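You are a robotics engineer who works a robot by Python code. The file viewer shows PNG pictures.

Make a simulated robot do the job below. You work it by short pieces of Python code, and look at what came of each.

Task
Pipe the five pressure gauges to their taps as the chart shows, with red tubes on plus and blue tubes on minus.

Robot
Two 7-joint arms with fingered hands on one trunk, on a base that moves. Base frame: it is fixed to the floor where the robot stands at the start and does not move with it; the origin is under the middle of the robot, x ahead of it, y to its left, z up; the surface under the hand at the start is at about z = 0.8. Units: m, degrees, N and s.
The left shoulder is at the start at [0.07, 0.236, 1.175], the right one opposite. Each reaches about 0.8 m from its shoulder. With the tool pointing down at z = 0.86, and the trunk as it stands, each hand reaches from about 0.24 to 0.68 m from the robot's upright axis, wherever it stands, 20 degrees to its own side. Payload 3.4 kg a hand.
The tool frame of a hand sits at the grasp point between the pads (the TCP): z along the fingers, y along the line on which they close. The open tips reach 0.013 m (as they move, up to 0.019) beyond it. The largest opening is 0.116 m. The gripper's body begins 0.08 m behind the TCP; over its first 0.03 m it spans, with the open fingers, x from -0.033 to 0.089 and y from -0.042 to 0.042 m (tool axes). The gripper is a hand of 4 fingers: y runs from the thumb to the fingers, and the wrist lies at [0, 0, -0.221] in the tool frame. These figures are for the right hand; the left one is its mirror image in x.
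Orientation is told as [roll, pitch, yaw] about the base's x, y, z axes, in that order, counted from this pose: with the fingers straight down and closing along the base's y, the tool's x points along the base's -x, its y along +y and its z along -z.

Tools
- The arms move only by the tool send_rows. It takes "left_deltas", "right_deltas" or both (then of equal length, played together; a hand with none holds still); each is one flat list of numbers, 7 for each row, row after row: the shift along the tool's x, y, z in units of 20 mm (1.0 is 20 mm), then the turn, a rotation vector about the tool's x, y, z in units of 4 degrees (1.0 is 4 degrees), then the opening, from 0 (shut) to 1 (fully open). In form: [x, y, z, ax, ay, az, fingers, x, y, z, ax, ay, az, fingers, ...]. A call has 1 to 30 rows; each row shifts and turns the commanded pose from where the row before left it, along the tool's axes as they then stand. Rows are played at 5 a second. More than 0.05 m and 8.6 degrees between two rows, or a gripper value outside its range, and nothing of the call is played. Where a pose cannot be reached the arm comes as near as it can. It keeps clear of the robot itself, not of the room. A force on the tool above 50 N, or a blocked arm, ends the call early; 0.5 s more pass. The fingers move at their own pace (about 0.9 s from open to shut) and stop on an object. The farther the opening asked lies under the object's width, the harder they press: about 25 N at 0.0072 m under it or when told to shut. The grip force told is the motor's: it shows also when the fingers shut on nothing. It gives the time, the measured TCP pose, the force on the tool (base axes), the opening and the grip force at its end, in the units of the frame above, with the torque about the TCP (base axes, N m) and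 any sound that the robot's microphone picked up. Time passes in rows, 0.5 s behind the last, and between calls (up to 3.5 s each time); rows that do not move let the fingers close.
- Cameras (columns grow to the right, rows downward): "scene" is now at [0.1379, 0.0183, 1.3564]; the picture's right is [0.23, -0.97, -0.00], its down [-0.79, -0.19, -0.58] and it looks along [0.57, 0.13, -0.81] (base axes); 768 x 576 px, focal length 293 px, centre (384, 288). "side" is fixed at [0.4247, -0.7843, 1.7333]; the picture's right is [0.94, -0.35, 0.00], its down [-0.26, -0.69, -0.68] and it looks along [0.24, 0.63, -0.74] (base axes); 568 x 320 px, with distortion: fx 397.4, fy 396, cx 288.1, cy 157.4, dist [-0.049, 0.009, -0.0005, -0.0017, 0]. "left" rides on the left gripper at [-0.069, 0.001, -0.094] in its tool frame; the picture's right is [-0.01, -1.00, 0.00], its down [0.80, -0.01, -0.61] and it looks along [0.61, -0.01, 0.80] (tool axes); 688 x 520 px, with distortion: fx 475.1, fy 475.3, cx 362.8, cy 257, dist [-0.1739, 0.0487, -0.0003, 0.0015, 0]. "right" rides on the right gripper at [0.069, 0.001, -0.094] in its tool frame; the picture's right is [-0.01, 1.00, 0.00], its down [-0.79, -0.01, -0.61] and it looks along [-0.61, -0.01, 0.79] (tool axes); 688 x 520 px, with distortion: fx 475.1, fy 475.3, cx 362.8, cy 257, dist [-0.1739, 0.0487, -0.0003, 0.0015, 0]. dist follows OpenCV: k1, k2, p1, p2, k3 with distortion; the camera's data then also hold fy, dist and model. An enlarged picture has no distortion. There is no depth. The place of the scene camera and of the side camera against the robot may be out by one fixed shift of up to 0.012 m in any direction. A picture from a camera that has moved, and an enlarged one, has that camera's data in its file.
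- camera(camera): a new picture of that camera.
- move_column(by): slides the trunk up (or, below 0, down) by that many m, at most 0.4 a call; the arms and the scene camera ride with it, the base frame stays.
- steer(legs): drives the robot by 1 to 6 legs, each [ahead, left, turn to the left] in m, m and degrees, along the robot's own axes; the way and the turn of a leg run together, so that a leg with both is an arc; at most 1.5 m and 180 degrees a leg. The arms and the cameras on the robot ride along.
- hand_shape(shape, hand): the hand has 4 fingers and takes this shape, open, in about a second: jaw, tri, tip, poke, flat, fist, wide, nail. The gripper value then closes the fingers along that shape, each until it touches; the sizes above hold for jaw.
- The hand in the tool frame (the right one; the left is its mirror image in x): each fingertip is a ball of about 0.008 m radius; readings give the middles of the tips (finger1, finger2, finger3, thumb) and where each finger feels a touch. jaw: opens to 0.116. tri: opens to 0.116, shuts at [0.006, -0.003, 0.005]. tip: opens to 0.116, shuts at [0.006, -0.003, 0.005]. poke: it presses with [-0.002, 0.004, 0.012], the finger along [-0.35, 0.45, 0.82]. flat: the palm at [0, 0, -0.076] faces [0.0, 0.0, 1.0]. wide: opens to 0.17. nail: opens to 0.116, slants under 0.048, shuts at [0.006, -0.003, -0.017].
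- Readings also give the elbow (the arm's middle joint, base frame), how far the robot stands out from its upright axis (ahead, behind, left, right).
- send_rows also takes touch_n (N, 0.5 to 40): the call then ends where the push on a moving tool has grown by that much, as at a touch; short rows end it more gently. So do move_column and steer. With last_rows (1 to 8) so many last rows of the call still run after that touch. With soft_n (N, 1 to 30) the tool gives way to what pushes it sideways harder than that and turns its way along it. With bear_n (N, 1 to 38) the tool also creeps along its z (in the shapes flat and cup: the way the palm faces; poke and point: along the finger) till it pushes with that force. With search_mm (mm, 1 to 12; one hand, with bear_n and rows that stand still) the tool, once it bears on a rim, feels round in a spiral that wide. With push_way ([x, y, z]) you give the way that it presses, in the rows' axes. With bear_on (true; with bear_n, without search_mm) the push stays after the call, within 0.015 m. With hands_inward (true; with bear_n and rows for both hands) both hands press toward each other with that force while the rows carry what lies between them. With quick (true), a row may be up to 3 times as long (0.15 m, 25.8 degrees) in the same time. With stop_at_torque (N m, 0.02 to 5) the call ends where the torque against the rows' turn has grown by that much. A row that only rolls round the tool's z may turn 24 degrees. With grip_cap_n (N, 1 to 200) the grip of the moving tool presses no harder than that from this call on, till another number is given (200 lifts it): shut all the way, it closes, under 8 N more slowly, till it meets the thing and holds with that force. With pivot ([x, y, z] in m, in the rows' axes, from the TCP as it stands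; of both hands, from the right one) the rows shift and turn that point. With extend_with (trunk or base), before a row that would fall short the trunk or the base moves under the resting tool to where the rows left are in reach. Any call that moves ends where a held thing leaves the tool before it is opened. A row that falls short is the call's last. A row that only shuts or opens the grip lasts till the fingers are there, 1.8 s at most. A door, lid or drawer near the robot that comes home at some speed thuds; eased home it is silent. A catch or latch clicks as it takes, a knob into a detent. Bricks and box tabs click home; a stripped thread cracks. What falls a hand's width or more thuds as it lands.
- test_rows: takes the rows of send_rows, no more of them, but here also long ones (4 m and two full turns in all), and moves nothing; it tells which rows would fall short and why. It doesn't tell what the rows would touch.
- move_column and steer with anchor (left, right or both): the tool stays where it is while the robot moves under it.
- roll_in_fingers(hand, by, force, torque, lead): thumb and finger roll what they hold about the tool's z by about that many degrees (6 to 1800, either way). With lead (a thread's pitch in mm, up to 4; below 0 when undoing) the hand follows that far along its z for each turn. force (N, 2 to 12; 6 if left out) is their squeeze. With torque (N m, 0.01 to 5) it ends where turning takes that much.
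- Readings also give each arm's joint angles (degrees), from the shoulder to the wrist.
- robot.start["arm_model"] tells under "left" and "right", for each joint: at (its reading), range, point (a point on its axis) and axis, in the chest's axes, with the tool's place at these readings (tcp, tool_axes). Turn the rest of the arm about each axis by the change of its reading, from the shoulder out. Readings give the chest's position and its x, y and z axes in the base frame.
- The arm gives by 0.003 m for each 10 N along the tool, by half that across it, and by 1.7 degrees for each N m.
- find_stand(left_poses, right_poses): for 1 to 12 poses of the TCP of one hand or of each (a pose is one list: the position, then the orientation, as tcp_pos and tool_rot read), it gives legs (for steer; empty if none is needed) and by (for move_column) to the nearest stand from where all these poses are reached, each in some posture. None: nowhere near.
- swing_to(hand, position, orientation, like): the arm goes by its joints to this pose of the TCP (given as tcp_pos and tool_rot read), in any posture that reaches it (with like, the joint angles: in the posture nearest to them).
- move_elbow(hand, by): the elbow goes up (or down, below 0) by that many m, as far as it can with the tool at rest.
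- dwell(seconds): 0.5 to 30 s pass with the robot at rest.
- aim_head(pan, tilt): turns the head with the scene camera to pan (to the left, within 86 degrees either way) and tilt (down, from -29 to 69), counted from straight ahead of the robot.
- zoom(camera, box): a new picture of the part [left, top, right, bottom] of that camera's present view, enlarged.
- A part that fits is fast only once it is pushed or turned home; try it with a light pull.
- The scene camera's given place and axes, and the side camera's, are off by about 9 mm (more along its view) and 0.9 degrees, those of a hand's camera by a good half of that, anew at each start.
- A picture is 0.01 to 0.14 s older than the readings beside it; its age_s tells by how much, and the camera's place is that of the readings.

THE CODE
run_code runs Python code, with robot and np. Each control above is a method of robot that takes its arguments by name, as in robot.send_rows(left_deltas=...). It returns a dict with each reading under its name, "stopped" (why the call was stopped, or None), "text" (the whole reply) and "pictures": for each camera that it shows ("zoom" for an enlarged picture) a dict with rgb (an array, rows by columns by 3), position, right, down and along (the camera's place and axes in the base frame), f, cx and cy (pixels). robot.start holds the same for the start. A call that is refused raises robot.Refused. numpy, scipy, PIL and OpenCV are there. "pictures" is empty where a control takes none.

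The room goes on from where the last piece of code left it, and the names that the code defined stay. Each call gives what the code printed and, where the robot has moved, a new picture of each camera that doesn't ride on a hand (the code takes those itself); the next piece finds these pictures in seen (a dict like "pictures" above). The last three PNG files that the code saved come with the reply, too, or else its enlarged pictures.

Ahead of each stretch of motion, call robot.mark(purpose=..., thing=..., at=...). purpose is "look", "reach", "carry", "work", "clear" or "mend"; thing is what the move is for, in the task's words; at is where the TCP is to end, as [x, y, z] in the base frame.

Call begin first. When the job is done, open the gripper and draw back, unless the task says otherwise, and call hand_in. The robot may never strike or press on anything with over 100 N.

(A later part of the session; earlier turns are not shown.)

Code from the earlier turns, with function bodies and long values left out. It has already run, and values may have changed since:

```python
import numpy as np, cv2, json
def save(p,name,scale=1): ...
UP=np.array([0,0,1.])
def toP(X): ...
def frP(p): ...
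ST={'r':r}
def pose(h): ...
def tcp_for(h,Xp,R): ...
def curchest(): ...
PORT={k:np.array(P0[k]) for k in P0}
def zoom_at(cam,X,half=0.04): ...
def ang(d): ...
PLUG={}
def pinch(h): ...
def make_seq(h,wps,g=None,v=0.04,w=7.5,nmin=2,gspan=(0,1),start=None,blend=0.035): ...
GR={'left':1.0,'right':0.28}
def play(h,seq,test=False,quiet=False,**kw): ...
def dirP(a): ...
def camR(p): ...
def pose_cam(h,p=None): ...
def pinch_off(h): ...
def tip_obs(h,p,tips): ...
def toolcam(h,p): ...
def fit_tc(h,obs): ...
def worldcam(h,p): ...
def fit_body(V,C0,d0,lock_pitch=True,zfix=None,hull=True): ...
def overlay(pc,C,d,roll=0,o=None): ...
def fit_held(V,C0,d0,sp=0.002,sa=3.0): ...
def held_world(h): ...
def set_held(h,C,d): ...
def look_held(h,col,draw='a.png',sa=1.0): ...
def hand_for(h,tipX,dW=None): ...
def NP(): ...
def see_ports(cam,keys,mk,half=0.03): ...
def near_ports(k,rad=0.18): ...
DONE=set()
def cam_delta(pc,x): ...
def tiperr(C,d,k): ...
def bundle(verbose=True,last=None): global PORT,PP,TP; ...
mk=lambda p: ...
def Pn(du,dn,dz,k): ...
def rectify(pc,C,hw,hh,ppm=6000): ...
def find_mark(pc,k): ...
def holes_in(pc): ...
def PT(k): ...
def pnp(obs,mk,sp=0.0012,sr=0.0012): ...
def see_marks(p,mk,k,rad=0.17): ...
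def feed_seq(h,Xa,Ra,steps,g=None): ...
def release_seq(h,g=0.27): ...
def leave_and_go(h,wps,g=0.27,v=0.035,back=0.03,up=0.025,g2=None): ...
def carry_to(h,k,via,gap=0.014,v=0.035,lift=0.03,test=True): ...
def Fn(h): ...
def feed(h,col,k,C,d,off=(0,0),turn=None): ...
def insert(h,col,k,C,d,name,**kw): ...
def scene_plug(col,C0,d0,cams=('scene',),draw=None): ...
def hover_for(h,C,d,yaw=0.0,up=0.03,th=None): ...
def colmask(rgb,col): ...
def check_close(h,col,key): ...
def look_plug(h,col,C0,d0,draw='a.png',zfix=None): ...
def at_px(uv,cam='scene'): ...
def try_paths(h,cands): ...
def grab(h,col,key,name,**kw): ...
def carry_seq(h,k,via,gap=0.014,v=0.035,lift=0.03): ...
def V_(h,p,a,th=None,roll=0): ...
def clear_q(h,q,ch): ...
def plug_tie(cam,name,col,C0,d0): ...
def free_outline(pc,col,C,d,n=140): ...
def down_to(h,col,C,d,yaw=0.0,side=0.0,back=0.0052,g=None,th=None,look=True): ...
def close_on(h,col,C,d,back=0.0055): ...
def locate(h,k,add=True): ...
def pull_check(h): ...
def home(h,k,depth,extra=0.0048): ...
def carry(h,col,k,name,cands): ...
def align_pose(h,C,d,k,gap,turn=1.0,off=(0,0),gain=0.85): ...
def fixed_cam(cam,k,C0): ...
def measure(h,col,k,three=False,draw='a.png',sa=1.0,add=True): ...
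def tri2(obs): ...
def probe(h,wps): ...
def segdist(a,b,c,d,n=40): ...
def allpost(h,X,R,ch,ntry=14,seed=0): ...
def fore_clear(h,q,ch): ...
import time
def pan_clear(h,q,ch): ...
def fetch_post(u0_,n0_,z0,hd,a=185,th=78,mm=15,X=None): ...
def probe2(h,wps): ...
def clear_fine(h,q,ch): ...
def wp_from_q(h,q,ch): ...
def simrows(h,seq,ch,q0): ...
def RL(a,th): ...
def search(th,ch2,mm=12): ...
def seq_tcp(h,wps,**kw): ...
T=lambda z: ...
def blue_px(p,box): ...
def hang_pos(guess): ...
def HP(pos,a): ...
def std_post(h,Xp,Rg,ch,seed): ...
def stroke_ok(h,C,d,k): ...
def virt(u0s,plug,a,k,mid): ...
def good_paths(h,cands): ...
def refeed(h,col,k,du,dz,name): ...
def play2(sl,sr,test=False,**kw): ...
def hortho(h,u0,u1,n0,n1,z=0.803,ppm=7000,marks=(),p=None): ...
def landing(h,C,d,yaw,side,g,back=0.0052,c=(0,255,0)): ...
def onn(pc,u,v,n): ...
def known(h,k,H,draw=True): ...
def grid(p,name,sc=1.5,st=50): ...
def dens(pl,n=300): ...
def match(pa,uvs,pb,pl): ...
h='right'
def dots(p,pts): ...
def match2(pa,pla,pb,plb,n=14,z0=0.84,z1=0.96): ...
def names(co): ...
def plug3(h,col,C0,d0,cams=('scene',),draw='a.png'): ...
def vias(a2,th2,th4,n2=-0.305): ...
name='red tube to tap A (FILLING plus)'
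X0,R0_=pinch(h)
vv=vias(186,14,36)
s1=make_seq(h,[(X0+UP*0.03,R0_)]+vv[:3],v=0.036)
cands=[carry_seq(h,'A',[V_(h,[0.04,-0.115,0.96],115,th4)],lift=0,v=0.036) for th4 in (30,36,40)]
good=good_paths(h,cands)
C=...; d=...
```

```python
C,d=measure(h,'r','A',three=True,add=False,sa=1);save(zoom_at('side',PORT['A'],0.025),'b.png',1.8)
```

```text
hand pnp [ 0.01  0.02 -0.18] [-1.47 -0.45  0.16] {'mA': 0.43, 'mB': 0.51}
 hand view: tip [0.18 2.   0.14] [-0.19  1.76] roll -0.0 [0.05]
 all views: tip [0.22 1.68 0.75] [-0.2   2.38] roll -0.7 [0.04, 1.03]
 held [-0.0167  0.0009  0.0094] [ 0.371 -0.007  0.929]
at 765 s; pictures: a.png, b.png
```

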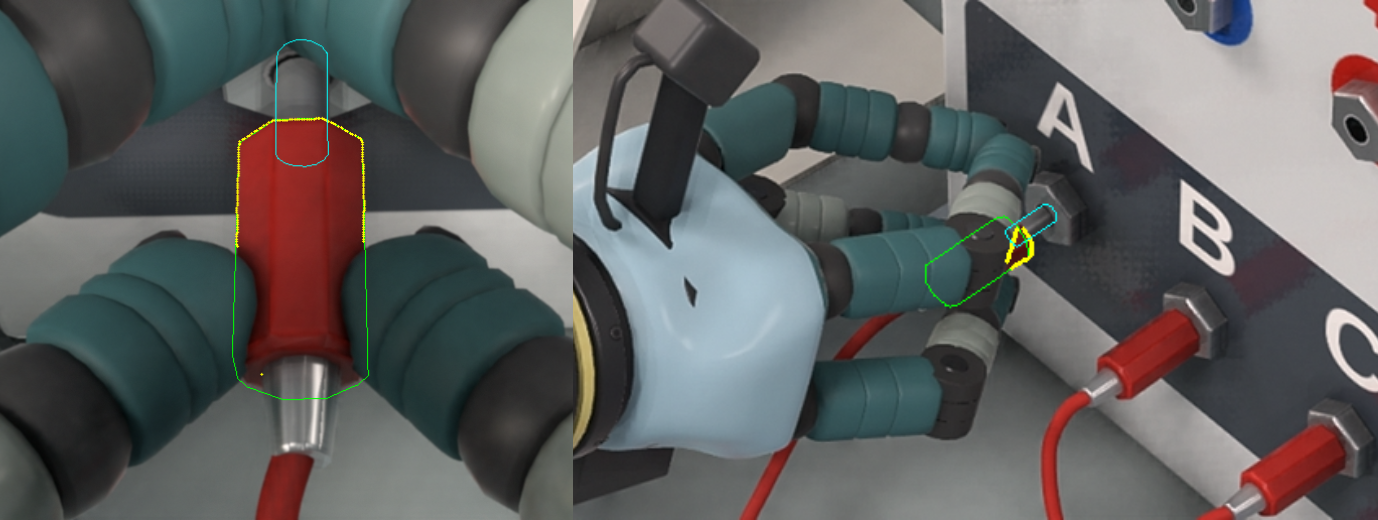

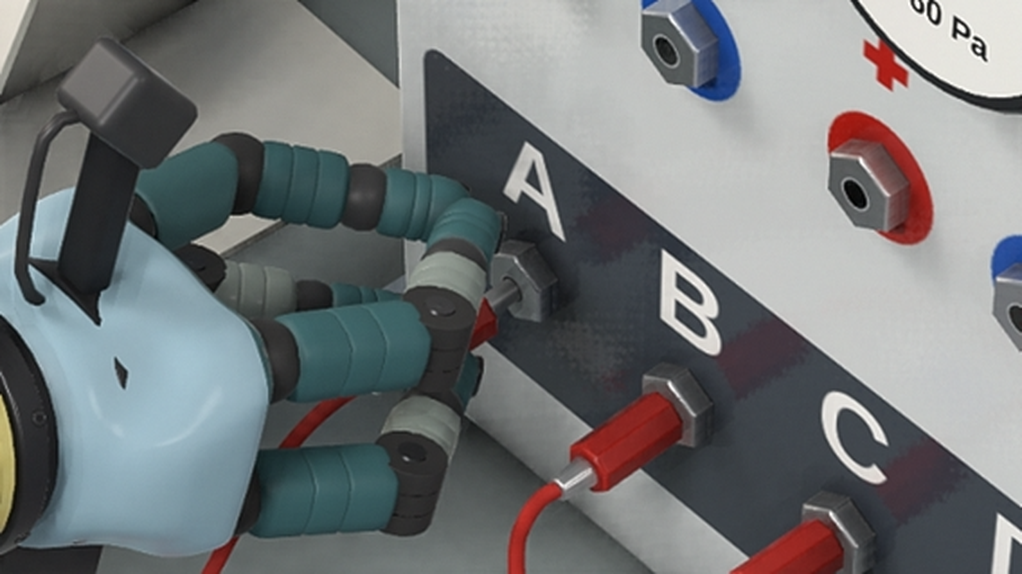

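```python
ok=home(h,'A',2.0);print(ok)
save(zoom_at('side',frP([0.18,-0.24,0.81]),0.12),'a.png',1.9)
```

```text
t 766.9 stopped: None
right P [ 0.0492 -0.0278  0.8951] rot [0.0, 70.2, -158.5] F [  0.2 -13.5   0.7] w 0.0041 gf 24.5 q [20.9, -3.6, -49.3, 86.9, -44.0, -60.3, 151.3] elb [ 0.28 -0.43  0.93]
  > right_touch: [-, [-0.0192, 0.0078, 0.0027], [-0.0193, -0.0054, 0.003], -]
  > right joints allow a turn about the tool's z of: [20.0, -360.0]
  > heard: snap
   err mm [-0.7 -4.7  2.4] deg [-0.4   0.03 -0.01] pinch [ 0.0492 -0.0295  0.8755] rows 7
t 767.7 stopped: None
right P [ 0.0496 -0.029   0.8939] rot [0.0, 70.8, -158.5] F [-1.3  4.2  1.4] w 0.004 gf 24.9 q [20.5, -2.6, -50.3, 88.3, -44.6, -61.0, 152.2] elb [ 0.29 -0.43  0.93]
  > right_touch: [-, [-0.0184, 0.0056, 0.0023], [-0.019, -0.0068, 0.003], -]
  > right joints allow a turn about the tool's z of: [20.0, -360.0]
   err mm [ 0.3  9.6 -1.2] deg [ 0.6  0.  -0. ] pinch [ 0.0496 -0.0306  0.8743] rows 4
 pull 4.2 N, moved -1.0 mm
True
at 768 s; pictures: scene, side, c.png, a.png
```

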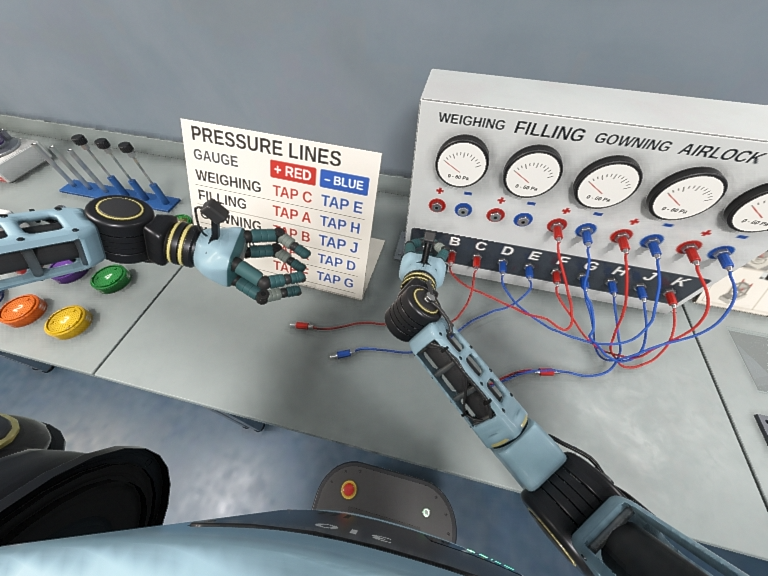

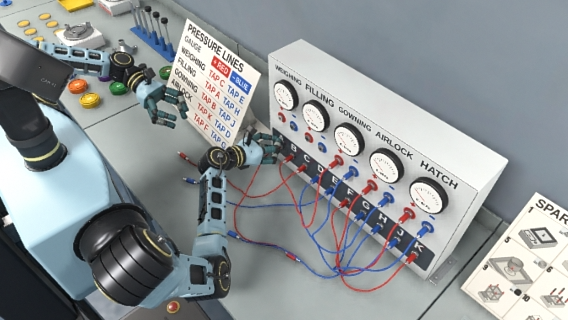

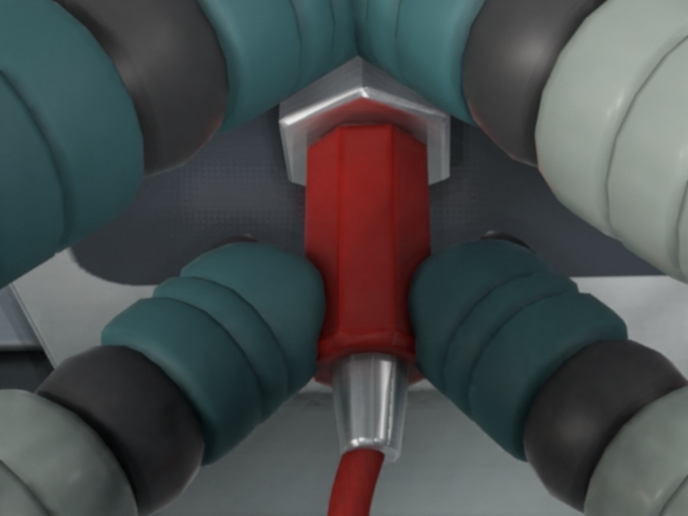

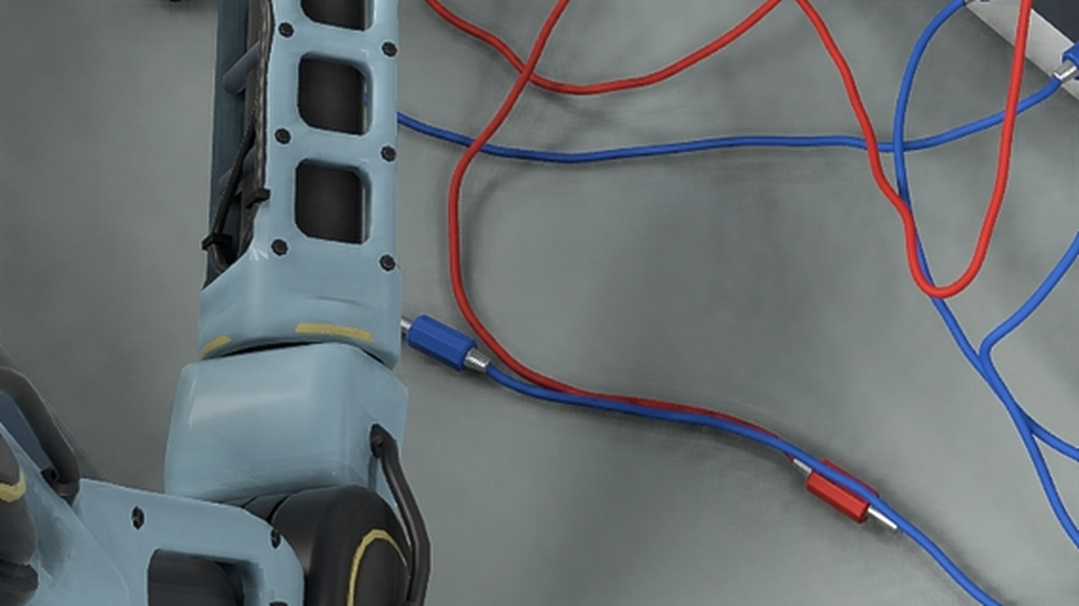

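```python
DONE.add('A')
C,d=scene_plug('b',frP([0.168,-0.279,0.8064]),dirP(200),cams=('side',),draw='c.png');PLUG['b4L']=(C,d)
Xh,Rh=hover_for(h,C,d,-4,up=.025)
best=None
for via in ([V_(h,[0.085,-0.14,0.915],125,30),V_(h,[0.155,-0.245,0.875],180,24)],[V_(h,[0.075,-0.13,0.915],125,36),V_(h,[0.15,-0.235,0.875],182,26)]):
    s=leave_and_go(h,via+[(Xh,Rh)],g=0.25,g2=0.22,back=0.03,up=0.02,v=0.04)
    full=s+[(tcp_for(h,C-d*0.006-UP*0.004,Rh),Rh,0.22)]
    t=play(h,full,test=True).split('\n')[0];print(len(s),t[:200],simrows(h,full,curchest(),np.array(ST['r'][h+'_joint angles']))[-1].round(0))
    if t.startswith('every') and best is None: best=s
if best:
    robot.mark(purpose='reach',thing='free plug of the blue tube from tap H',at=best[-1][0].tolist())
    play(h,best);time.sleep(1.0);C,d=look_plug(h,'b',C,d,draw='a.png');PLUG['b4L']=(C,d);q=toP(C)
    save(hortho(h,q[0]-0.06,q[0]+0.07,q[1]-0.05,q[1]+0.06,marks=landing(h,C,d,0,0.0,0.22),p=zoom_at(h,C,0.06)),'b.png')
```

```text
seen [ 0.1673 -0.2803  0.8064] -159.8 rms 0.24
20 every row is in reach [ 24.  54. -57.  97. 129. -63. -13.]
20 every row is in reach [ 13.  49. -42.  97. 119. -70.  -8.]
t 773.9 stopped: None
right P [ 0.1735 -0.2822  0.8518] rot [-0.3, 69.8, -52.9] F [0.1 0.5 1. ] w 0.0268 gf 0.0 q [21.7, 57.2, -52.3, 103.1, 128.0, -63.0, -7.7] elb [ 0.54 -0.46  1.03]
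  > right joints allow a turn about the tool's z of: [190.0, -170.0]
   err mm [-1.4 -4.8 -0.2] deg [-0.04 -0.22 -0.27] pinch [ 0.1753 -0.2817  0.8322] rows 20
plug [ 0.1663 -0.2804  0.8061] ang -160.3 roll -0.4 res [0.02]
at 774 s; pictures: scene, side, c.png, a.png, b.png
```

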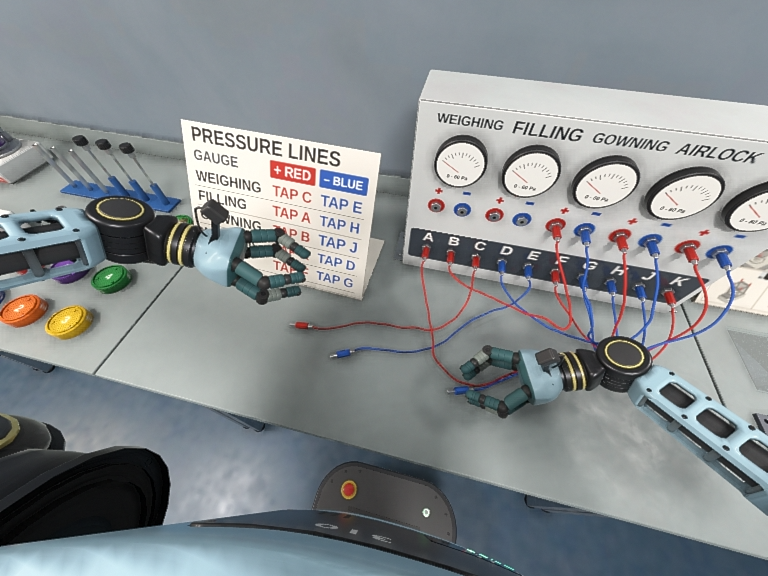

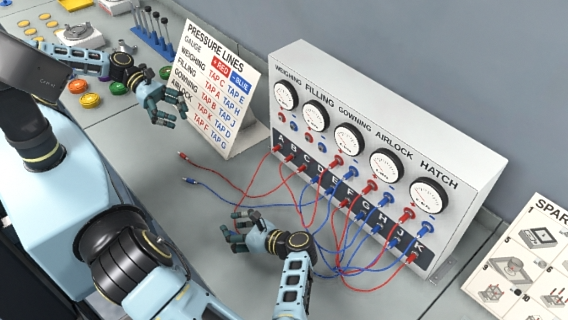

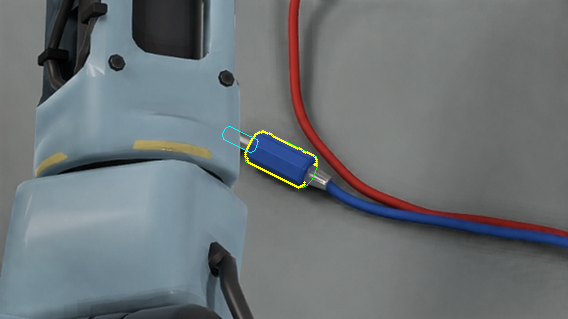

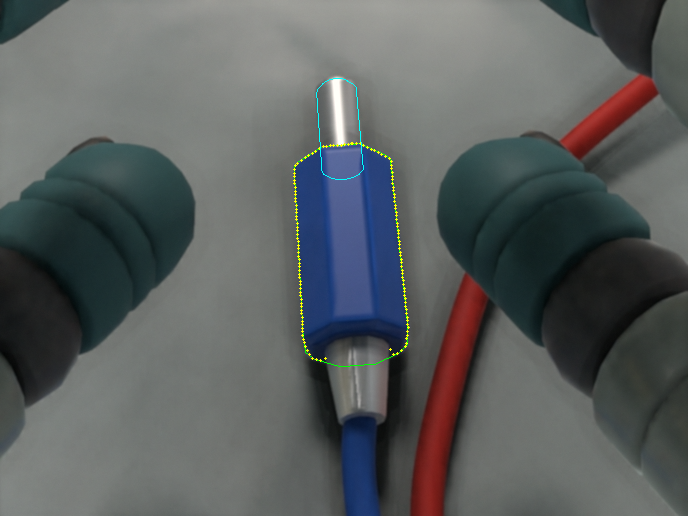

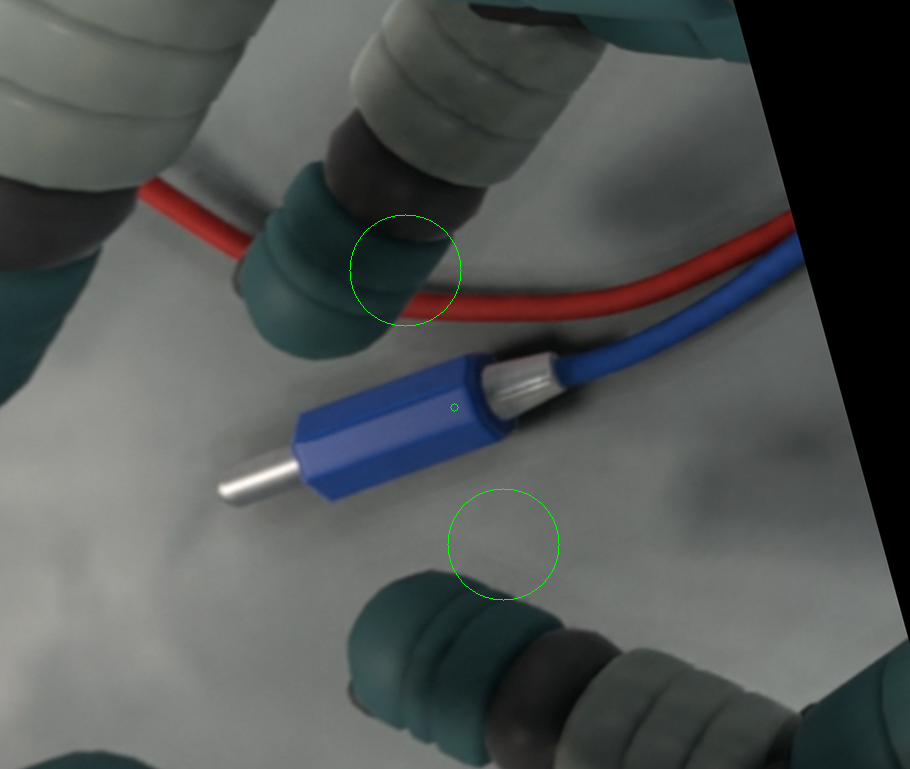

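```python
ok=grab(h,'b','b4L','free plug of the blue tube from tap H',yaw=-2,g=0.315,side=0.0);print(ok)
```

```text
plug [ 0.1663 -0.2804  0.806 ] ang -160.3 roll -0.2 res [0.02]
t 776.6 stopped: stopped in row 10 (right hand): the force on the tool changed by as much as was asked; the commanded pose now lies on the row's line, as far along as the tool got
right P [ 0.1709 -0.2799  0.8256] rot [-0.5, 70.4, -51.5] F [ 0.3 -0.9  2. ] w 0.0366 gf 0.0 q [22.2, 52.3, -53.6, 96.2, 126.6, -66.0, -10.9] elb [ 0.52 -0.46  1.01]
  > right_touch: [-, [-0.024, 0.0282, 0.0122], -, -]
  > right joints allow a turn about the tool's z of: [200.0, -170.0]
  > stopped in row 10 (right hand): the force on the tool changed by as much as was asked; the commanded pose now lies on the row's line, as far along as the tool got
   err mm [ 1.4 -0.6  3.8] deg [-0.28  0.33 -0.11] pinch [ 0.1725 -0.2794  0.806 ] rows 11
plug [ 0.1678 -0.2823  0.805 ] ang -160.3 roll -0.5 res [0.02]
 plug centre from pinch: along 5.4 side 1.2 up -1.0
t 782.5 stopped: None
right P [ 0.1708 -0.2797  0.8253] rot [-0.8, 70.3, -51.6] F [0.1 0.7 1. ] w 0.0139 gf 24.7 q [22.2, 52.3, -53.6, 96.2, 126.6, -65.9, -10.8] elb [ 0.52 -0.46  1.01]
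  > right_touch: [-, [-0.0171, 0.0072, 0.0029], [-0.0188, -0.0062, 0.003], -]
  > right joints allow a turn about the tool's z of: [200.0, -170.0]
   err mm [-0.1  0.1 -0.3] deg [-0.07 -0.13  0.18] pinch [ 0.1725 -0.2793  0.8057] rows 2
[[0.0191, 0.0033, -0.0001], [-0.0189, 0.0121, 0.0027], [-0.0187, -0.0104, 0.0026], [0.0191, -0.0071, 0.001]]
held tool [-0.0173  0.0017  0.008 ] [0.336 0.015 0.942] world [ 0.1687 -0.2788  0.8063] ang -163.2 pitch -0.0 roll 2.9 [0.02]
True
at 783 s; pictures: scene, side, a.png, b.png, c.png
```

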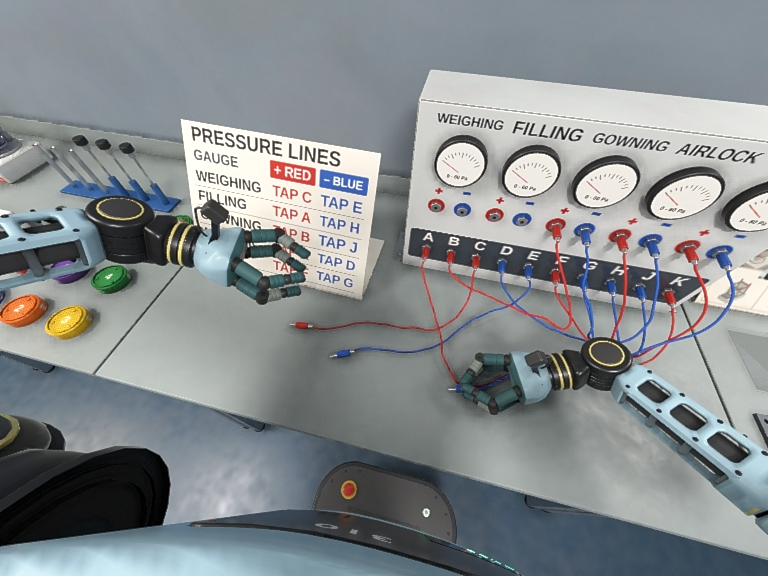

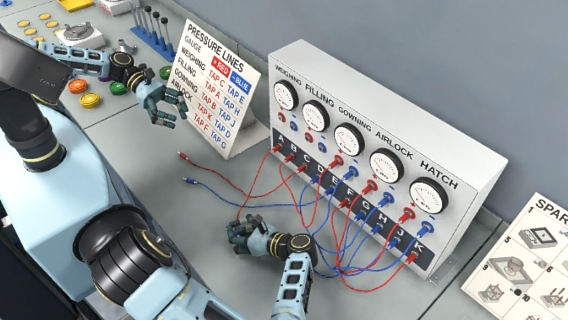

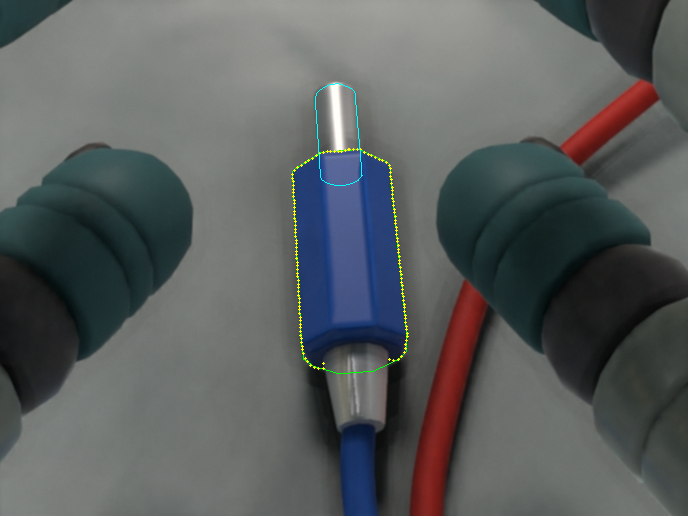

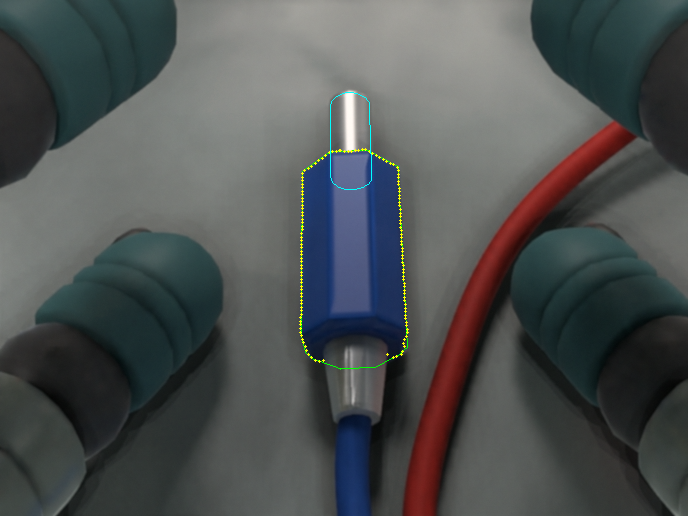

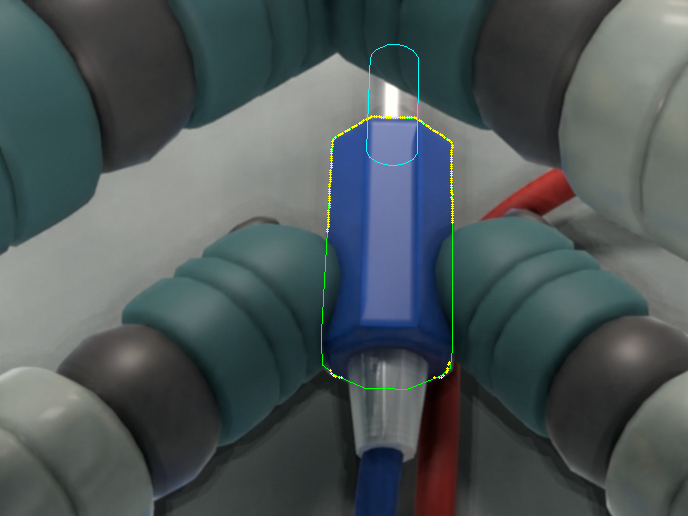

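```python
name='blue tube from tap H to FILLING minus'
cands=[carry_seq(h,'F-',[V_(h,[0.205,-0.245,0.895],180,th),V_(h,[0.222,-0.145,0.975],122,th2)],lift=0.035,v=0.03) for th,th2 in ((22,24),(26,30),(26,36))]
good=good_paths(h,cands)
C,d=carry(h,'b','F-',name,good)
save(zoom_at('side',frP([0.33,-0.12,0.87]),0.15),'c.png',1.9)
```

```text
18 every row is in reach [ 34.  33. -47. 118.  -8. -71. 147.]
18 every row is in reach [ 37.  35. -50. 118.  -7. -71. 151.]
18 every row is in reach [ 40.  37. -54. 118.  -6. -72. 153.]
path 0 18 rows
t 789.0 stopped: None
right P [ 0.2091 -0.0518  1.0097] rot [0.1, 70.9, -157.9] F [-0.6  0.7 -0.5] w 0.0142 gf 24.5 q [27.6, 32.5, -44.8, 125.8, -12.3, -75.0, 145.5] elb [ 0.45 -0.41  0.97]
  > right_touch: [-, [-0.0191, 0.0066, 0.0029], [-0.0194, -0.0061, 0.0017], -]
  > right joints allow a turn about the tool's z of: [70.0, -360.0]
   err mm [-1.   0.1  1.5] deg [ 0.56 -0.03 -0.1 ] pinch [ 0.2092 -0.0533  0.9901] rows 18
[[0.0191, 0.0033, -0.0001], [-0.0189, 0.0121, 0.0027], [-0.0187, -0.0104, 0.0026], [0.0191, -0.0071, 0.001]]
 hand pnp [ 0.01 -0.04  0.01] [-0.42 -1.43  1.16] {'W-': 0.03, 'mF+': 0.2, 'mF-': 0.08, 'mG+': 0.03}
 hand view: tip [ -2.46 -12.14   1.85] [-1.2   0.65] roll 0.7 [0.02]
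 held [-0.0172  0.0013  0.0077] [ 0.338 -0.018  0.941]
at 794 s; pictures: scene, side, a.png, b.png, c.png
```

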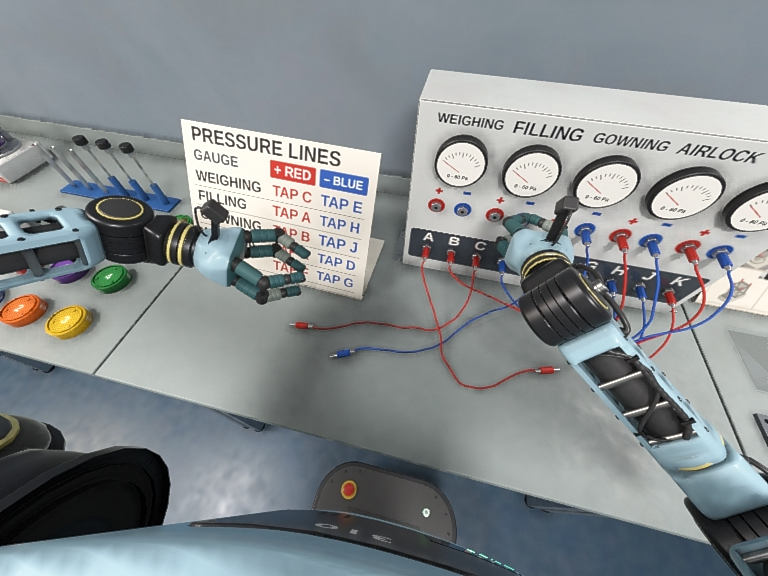

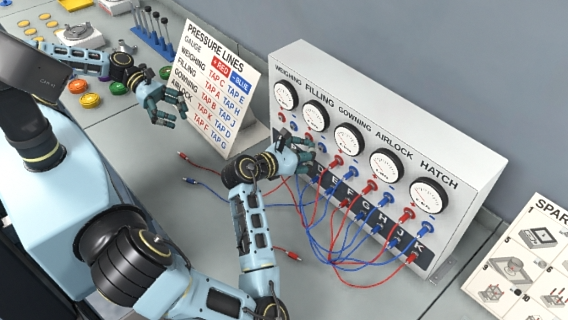

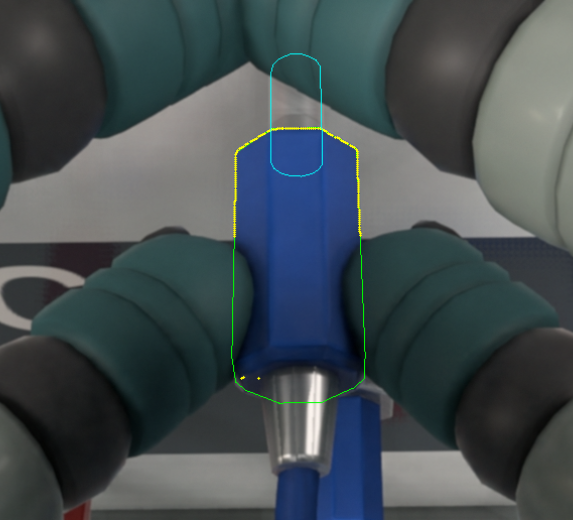

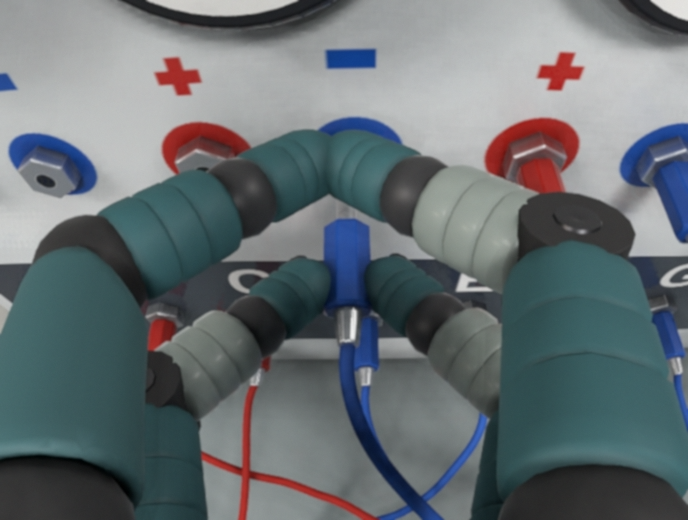

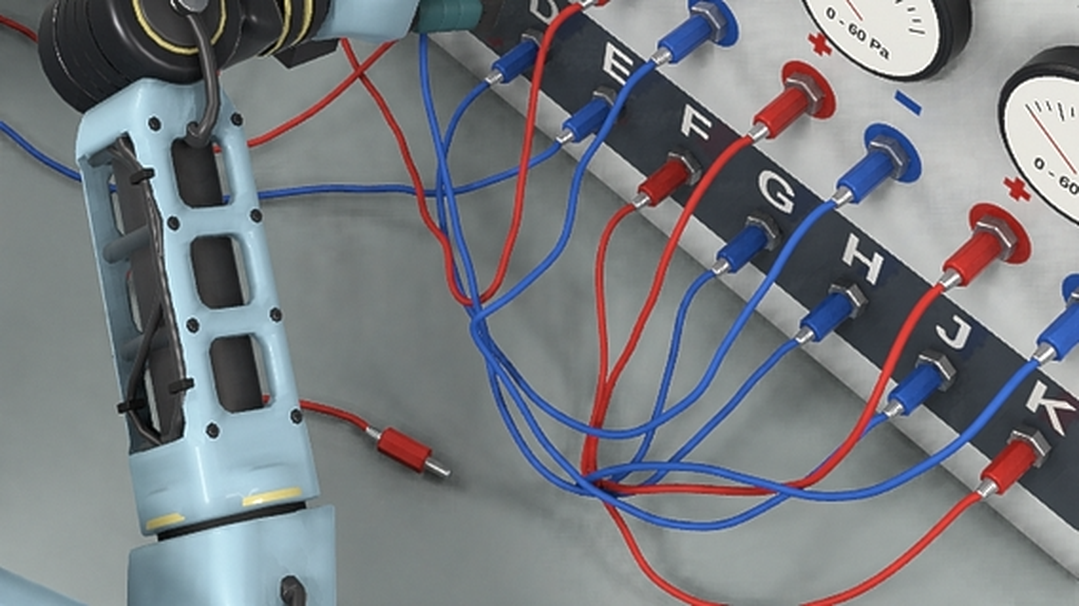

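```python
if stroke_ok(h,C,d,'F-'): ok,C,d=insert(h,'b','F-',C,d,name);print(ok)
```

```text
every row is in reach
t 797.6 stopped: stopped in row 7 (right hand): the force on the tool changed by as much as was asked; the commanded pose now lies on the row's line, as far along as the tool got
right P [ 0.2117 -0.0383  1.0092] rot [0.2, 70.7, -157.8] F [-0.9 -1.6  0.2] w 0.0142 gf 25.1 q [29.1, 32.5, -44.9, 123.1, -11.0, -73.2, 145.7] elb [ 0.45 -0.41  0.98]
  > right_touch: [-, [-0.0184, 0.0072, 0.0028], [-0.0189, -0.0062, 0.0021], -]
  > right joints allow a turn about the tool's z of: [70.0, -360.0]
  > stopped in row 7 (right hand): the force on the tool changed by as much as was asked; the commanded pose now lies on the row's line, as far along as the tool got
   err mm [ 0.5 -2.8  1.1] deg [-0.2  -0.04  0.01] pinch [ 0.2117 -0.0398  0.9896] rows 7
 hand pnp [-0.01 -0.08  0.05] [-0.83 -0.25  0.69] {'W-': 0.04, 'mF+': 0.22, 'mF-': 0.08, 'mG+': 0.01}
 hand view: tip [-0.54 -0.01  1.19] [-1.69  1.39] roll 0.4 [0.02]
 held [-0.0174  0.0013  0.0077] [ 0.353 -0.026  0.935]
NOT IN
False
at 798 s; pictures: scene, side, a.png
```

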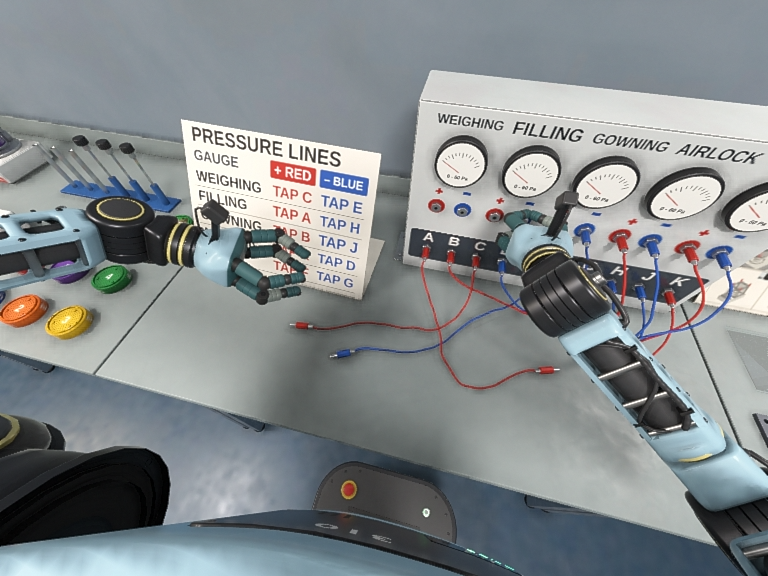

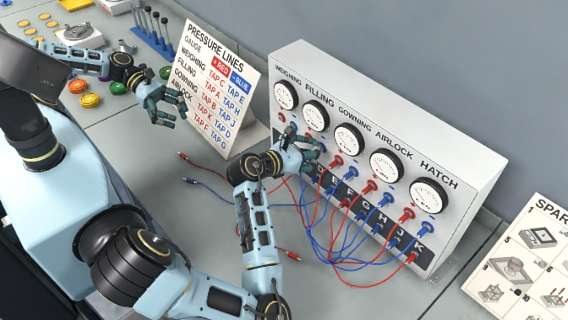

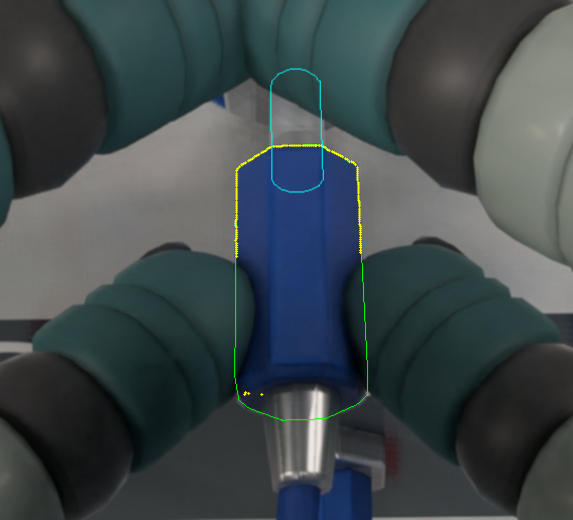

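```python
C,d=measure(h,'b','F-',three=True,add=False,sa=1,draw='b.png');e,a=tiperr(C,d,'F-')
ok,C,d=refeed(h,'b','F-',0.0005,-0.0012,name);print(ok)
if ok:
    robot.mark(purpose='work',thing=name,at=tcp_for(h,PORT['F-']-NP()*0.019,pose(h)[1]).tolist())
    ok=home(h,'F-',tiperr(C,d,'F-')[0][1]);print(ok)
```

```text
hand pnp [-0.   -0.06  0.05] [-0.84 -0.25  0.7 ] {'W-': 0.04, 'mF+': 0.19, 'mF-': 0.1, 'mG+': 0.01}
 hand view: tip [-0.41  0.08  1.13] [-1.37  1.46] roll 0.5 [0.02]
 held [-0.0175  0.0013  0.0078] [ 0.354 -0.021  0.935]
t 804.4 stopped: None
right P [ 0.2108 -0.0359  1.0085] rot [0.3, 70.7, -157.8] F [ 0.7 -2.  -1.3] w 0.0142 gf 24.7 q [29.2, 32.2, -44.8, 122.4, -11.1, -72.8, 145.6] elb [ 0.45 -0.41  0.97]
  > right_touch: [-, [-0.0192, 0.0065, 0.0028], [-0.0184, -0.0054, 0.0019], -]
  > right joints allow a turn about the tool's z of: [70.0, -360.0]
   err mm [-1.4 -1.8  0.5] deg [ 0.   -0.03 -0.09] pinch [ 0.2108 -0.0374  0.9889] rows 7
 hand pnp [-0.02 -0.05 -0.  ] [ 0.08 -0.4   1.51] {'W-': 0.04, 'mF+': 0.24, 'mF-': 0.07, 'mG+': 0.04}
 hand view: tip [ 0.08  3.03 -0.59] [-0.64  1.54] roll 0.7 [0.01]
 held [-0.0179  0.0013  0.008 ] [ 0.356 -0.009  0.934]
True
t 807.0 stopped: None
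right P [ 0.2116 -0.0236  1.0083] rot [0.1, 70.3, -157.9] F [  0.9 -11.4   0.5] w 0.0143 gf 25.1 q [30.6, 30.9, -44.2, 119.3, -9.8, -71.4, 144.6] elb [ 0.45 -0.4   0.98]
  > right_touch: [-, [-0.0186, 0.0069, 0.0029], [-0.0188, -0.0053, 0.0024], -]
  > right joints allow a turn about the tool's z of: [70.0, -360.0]
  > heard: snap
   err mm [ 0.9 -3.  -0.2] deg [-0.4   0.06  0.09] pinch [ 0.2116 -0.0253  0.9887] rows 7
t 807.8 stopped: None
right P [ 0.2112 -0.0262  1.0084] rot [0.2, 70.8, -157.9] F [-0.8  4.9  1.5] w 0.0141 gf 24.7 q [29.7, 31.2, -44.1, 120.5, -10.9, -71.6, 144.9] elb [ 0.45 -0.4   0.98]
  > right_touch: [-, [-0.0181, 0.0073, 0.0025], [-0.0185, -0.0063, 0.0021], -]
  > right joints allow a turn about the tool's z of: [70.0, -360.0]
   err mm [-0.4  7.1  0.1] deg [ 0.5  -0.03 -0.09] pinch [ 0.2113 -0.0277  0.9888] rows 4
 pull 4.9 N, moved -2.4 mm
True
at 808 s; pictures: scene, side, b.png, a.png, c.png
```

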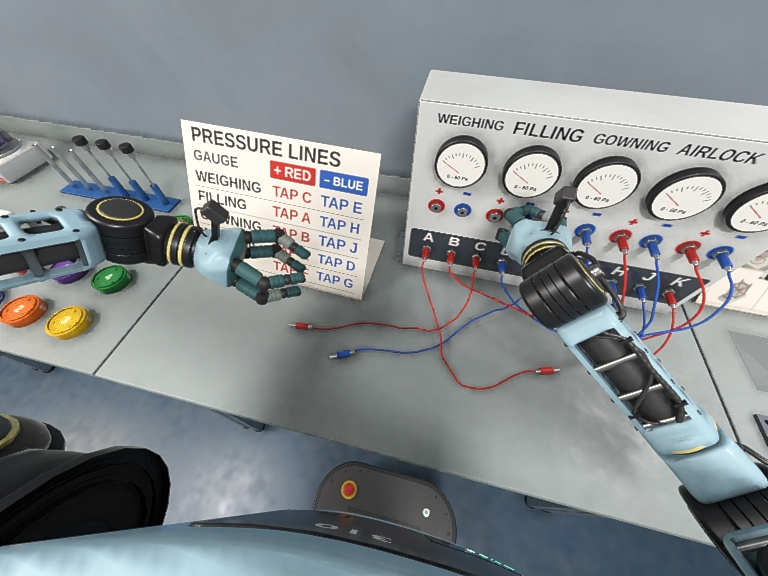

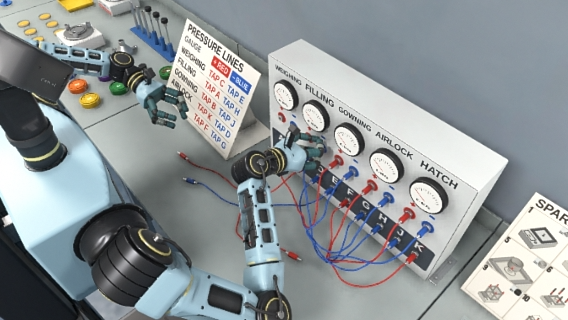

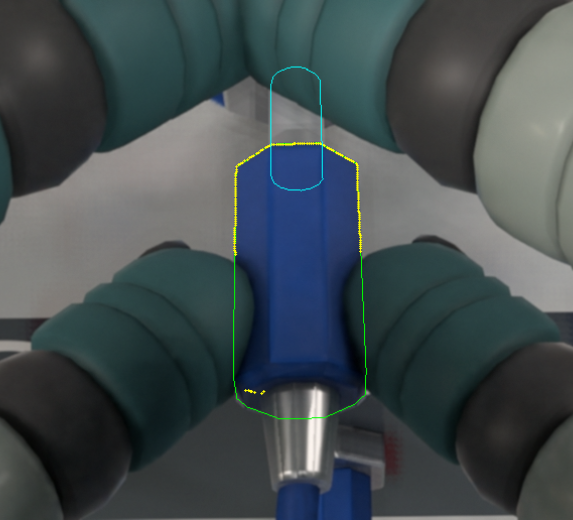

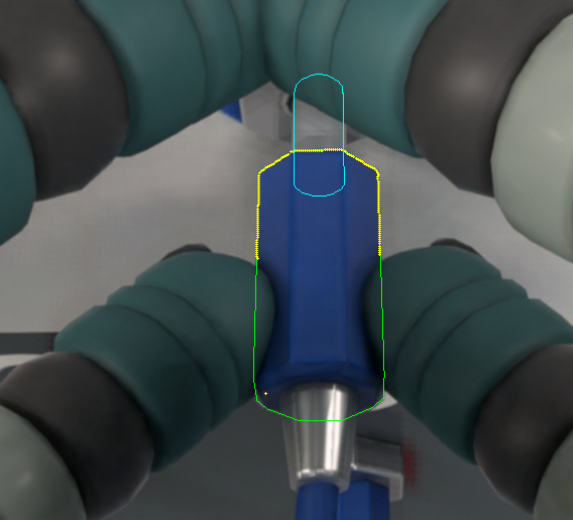

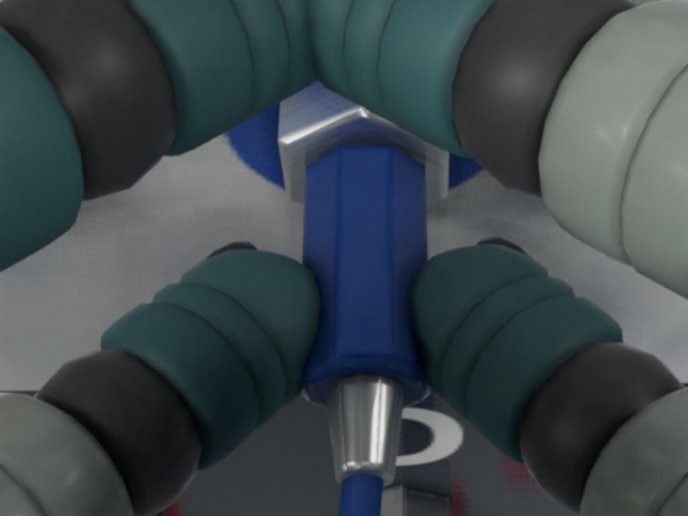

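```python
DONE.add('F-')
C,d=scene_plug('r',frP([0.326,-0.199,0.8064]),dirP(12),draw='a.png');PLUG['r4R']=(C,d)
sr=leave_and_go('right',[V_('right',[0.27,-0.15,1.02],115,24),V_('right',[0.43,-0.245,1.0],150,24)],g=0.25,back=0.042,up=0.018,v=0.04)
print(len(sr),play('right',sr,test=True).split('\n')[0][:200])
ch=curchest();ql=np.array(ST['r']['left_joint angles'])
SL={}
for yaw in (3,10,16):
    Xh,Rh=hover_for('left',C,d,yaw,up=.025)
    s=make_seq('left',[V_('left',[0.08,-0.235,0.93],16,22),V_('left',[0.27,-0.225,0.86],ang(d)+yaw,21),(Xh,Rh)],g=0.26,v=0.04)
    full=s+[(tcp_for('left',C-d*0.006-UP*0.004,Rh),Rh,0.26)]
    print(yaw,len(s),play('left',full,test=True).split('\n')[0][:200],simrows('left',full,ch,ql)[-1].round(0));SL[yaw]=s
```

```text
seen [ 0.3228 -0.203   0.8064] 17.9 rms 0.4
14 right hand would fall short: row 8, 9, 10, 11, 12, 13, 14 (row 8: joint 4 at its end (1 is at the shoulder); short by 0.029 m and 7.0 degrees; another posture of the arm reaches the last pose; with ex
3 14 every row is in reach [ 32.   6. -76.  82.  28. -15.  95.]
10 14 every row is in reach [ 23.   3. -70.  84.   8. -20. 105.]
16 14 every row is in reach [ 17.   0. -66.  85.  -6. -23. 113.]
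at 811 s; pictures: scene, side, a.png
```

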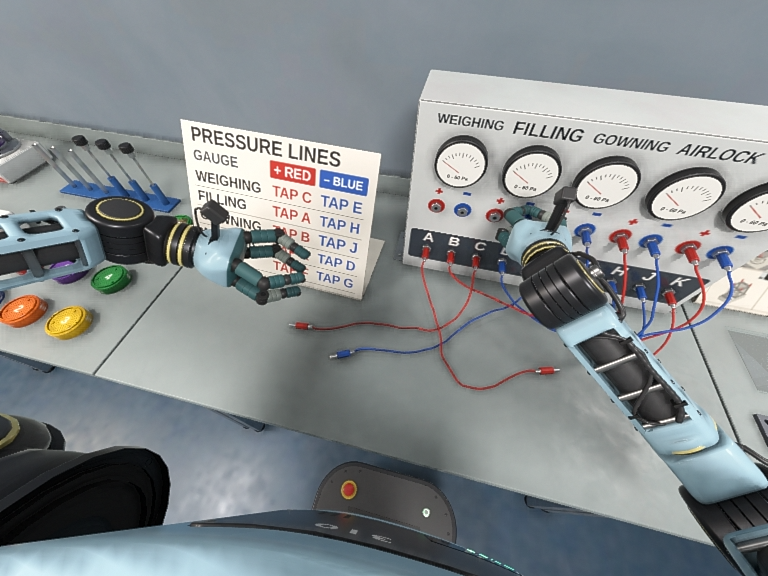

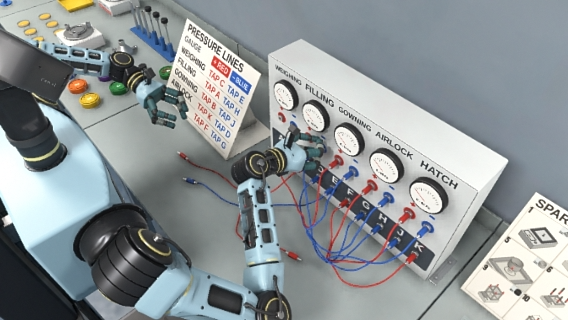

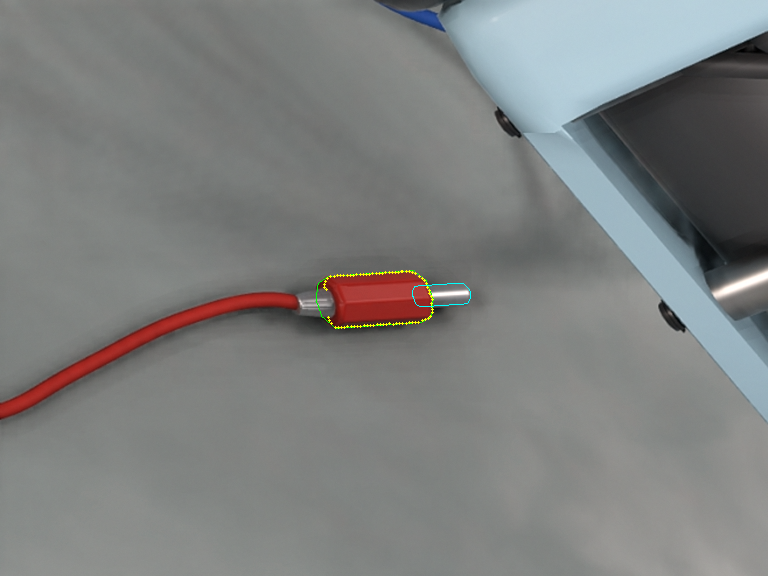

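```python
for via in ([V_('right',[0.24,-0.108,1.022],128,20),V_('right',[0.43,-0.215,1.0],162,22)],[V_('right',[0.235,-0.105,1.022],135,18),V_('right',[0.43,-0.21,1.0],168,20)]):
    sr=leave_and_go('right',via,g=0.25,back=0.042,up=0.02,v=0.04)
    t=play('right',sr,test=True).split('\n')[0];print(len(sr),t[:200])
    if t.startswith('every'): break
p,R=pose('left');sl=[(p,R,GR['left'])]*7+SL[3]
print(len(sl),play2(sl,sr,test=True))
for i in range(len(sl)):
    a=sl[i];b=sr[min(i,len(sr)-1)]
    print(i,toP(a[0]).round(3),toP(a[0]-a[1][:,2]*0.221).round(3),'|',toP(b[0]).round(3),toP(b[0]-b[1][:,2]*0.221).round(3))
```

```text
16 every row is in reach
21 every row is in reach
0 [-0.137 -0.227  0.998] [-0.336 -0.276  1.081] | [ 0.211 -0.026  1.008] [ 0.213 -0.235  1.081]
1 [-0.137 -0.227  0.998] [-0.336 -0.276  1.081] | [ 0.211 -0.027  1.008] [ 0.213 -0.236  1.081]
2 [-0.137 -0.227  0.998] [-0.336 -0.276  1.081] | [ 0.211 -0.029  1.009] [ 0.213 -0.238  1.082]
3 [-0.137 -0.227  0.998] [-0.336 -0.276  1.081] | [ 0.211 -0.047  1.018] [ 0.213 -0.255  1.09 ]
4 [-0.137 -0.227  0.998] [-0.336 -0.276  1.081] | [ 0.213 -0.072  1.03 ] [ 0.224 -0.281  1.102]
5 [-0.137 -0.227  0.998] [-0.336 -0.276  1.081] | [ 0.218 -0.08   1.032] [ 0.254 -0.285  1.106]
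6 [-0.137 -0.227  0.998] [-0.336 -0.276  1.081] | [ 0.224 -0.087  1.035] [ 0.285 -0.286  1.109]
7 [-0.119 -0.227  0.994] [-0.318 -0.277  1.077] | [ 0.229 -0.094  1.037] [ 0.315 -0.283  1.112]
8 [-0.083 -0.229  0.986] [-0.281 -0.28   1.069] | [ 0.234 -0.101  1.04 ] [ 0.344 -0.277  1.115]
9 [-0.047 -0.23   0.978] [-0.245 -0.282  1.061] | [ 0.246 -0.11   1.041] [ 0.376 -0.272  1.116]
10 [-0.01  -0.231  0.97 ] [-0.208 -0.285  1.053] | [ 0.277 -0.128  1.037] [ 0.423 -0.275  1.114]
11 [ 0.026 -0.232  0.962] [-0.172 -0.287  1.045] | [ 0.311 -0.147  1.033] [ 0.471 -0.278  1.111]
12 [ 0.062 -0.234  0.954] [-0.135 -0.289  1.037] | [ 0.344 -0.166  1.029] [ 0.517 -0.279  1.109]
13 [ 0.098 -0.233  0.944] [-0.099 -0.291  1.026] | [ 0.377 -0.186  1.025] [ 0.561 -0.279  1.106]
14 [ 0.132 -0.232  0.931] [-0.064 -0.293  1.013] | [ 0.411 -0.205  1.021] [ 0.602 -0.278  1.104]
15 [ 0.167 -0.23   0.918] [-0.028 -0.294  0.999] | [ 0.428 -0.214  1.019] [ 0.623 -0.278  1.102]
16 [ 0.202 -0.228  0.905] [ 0.007 -0.295  0.986] | [ 0.428 -0.214  1.019] [ 0.623 -0.278  1.102]
17 [ 0.236 -0.226  0.893] [ 0.043 -0.296  0.973] | [ 0.428 -0.214  1.019] [ 0.623 -0.278  1.102]
18 [ 0.27  -0.223  0.879] [ 0.077 -0.296  0.958] | [ 0.428 -0.214  1.019] [ 0.623 -0.278  1.102]
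19 [ 0.3   -0.212  0.861] [ 0.107 -0.286  0.938] | [ 0.428 -0.214  1.019] [ 0.623 -0.278  1.102]
20 [ 0.315 -0.205  0.852] [ 0.121 -0.279  0.928] | [ 0.428 -0.214  1.019] [ 0.623 -0.278  1.102]
at 813 s; pictures: scene, side
```

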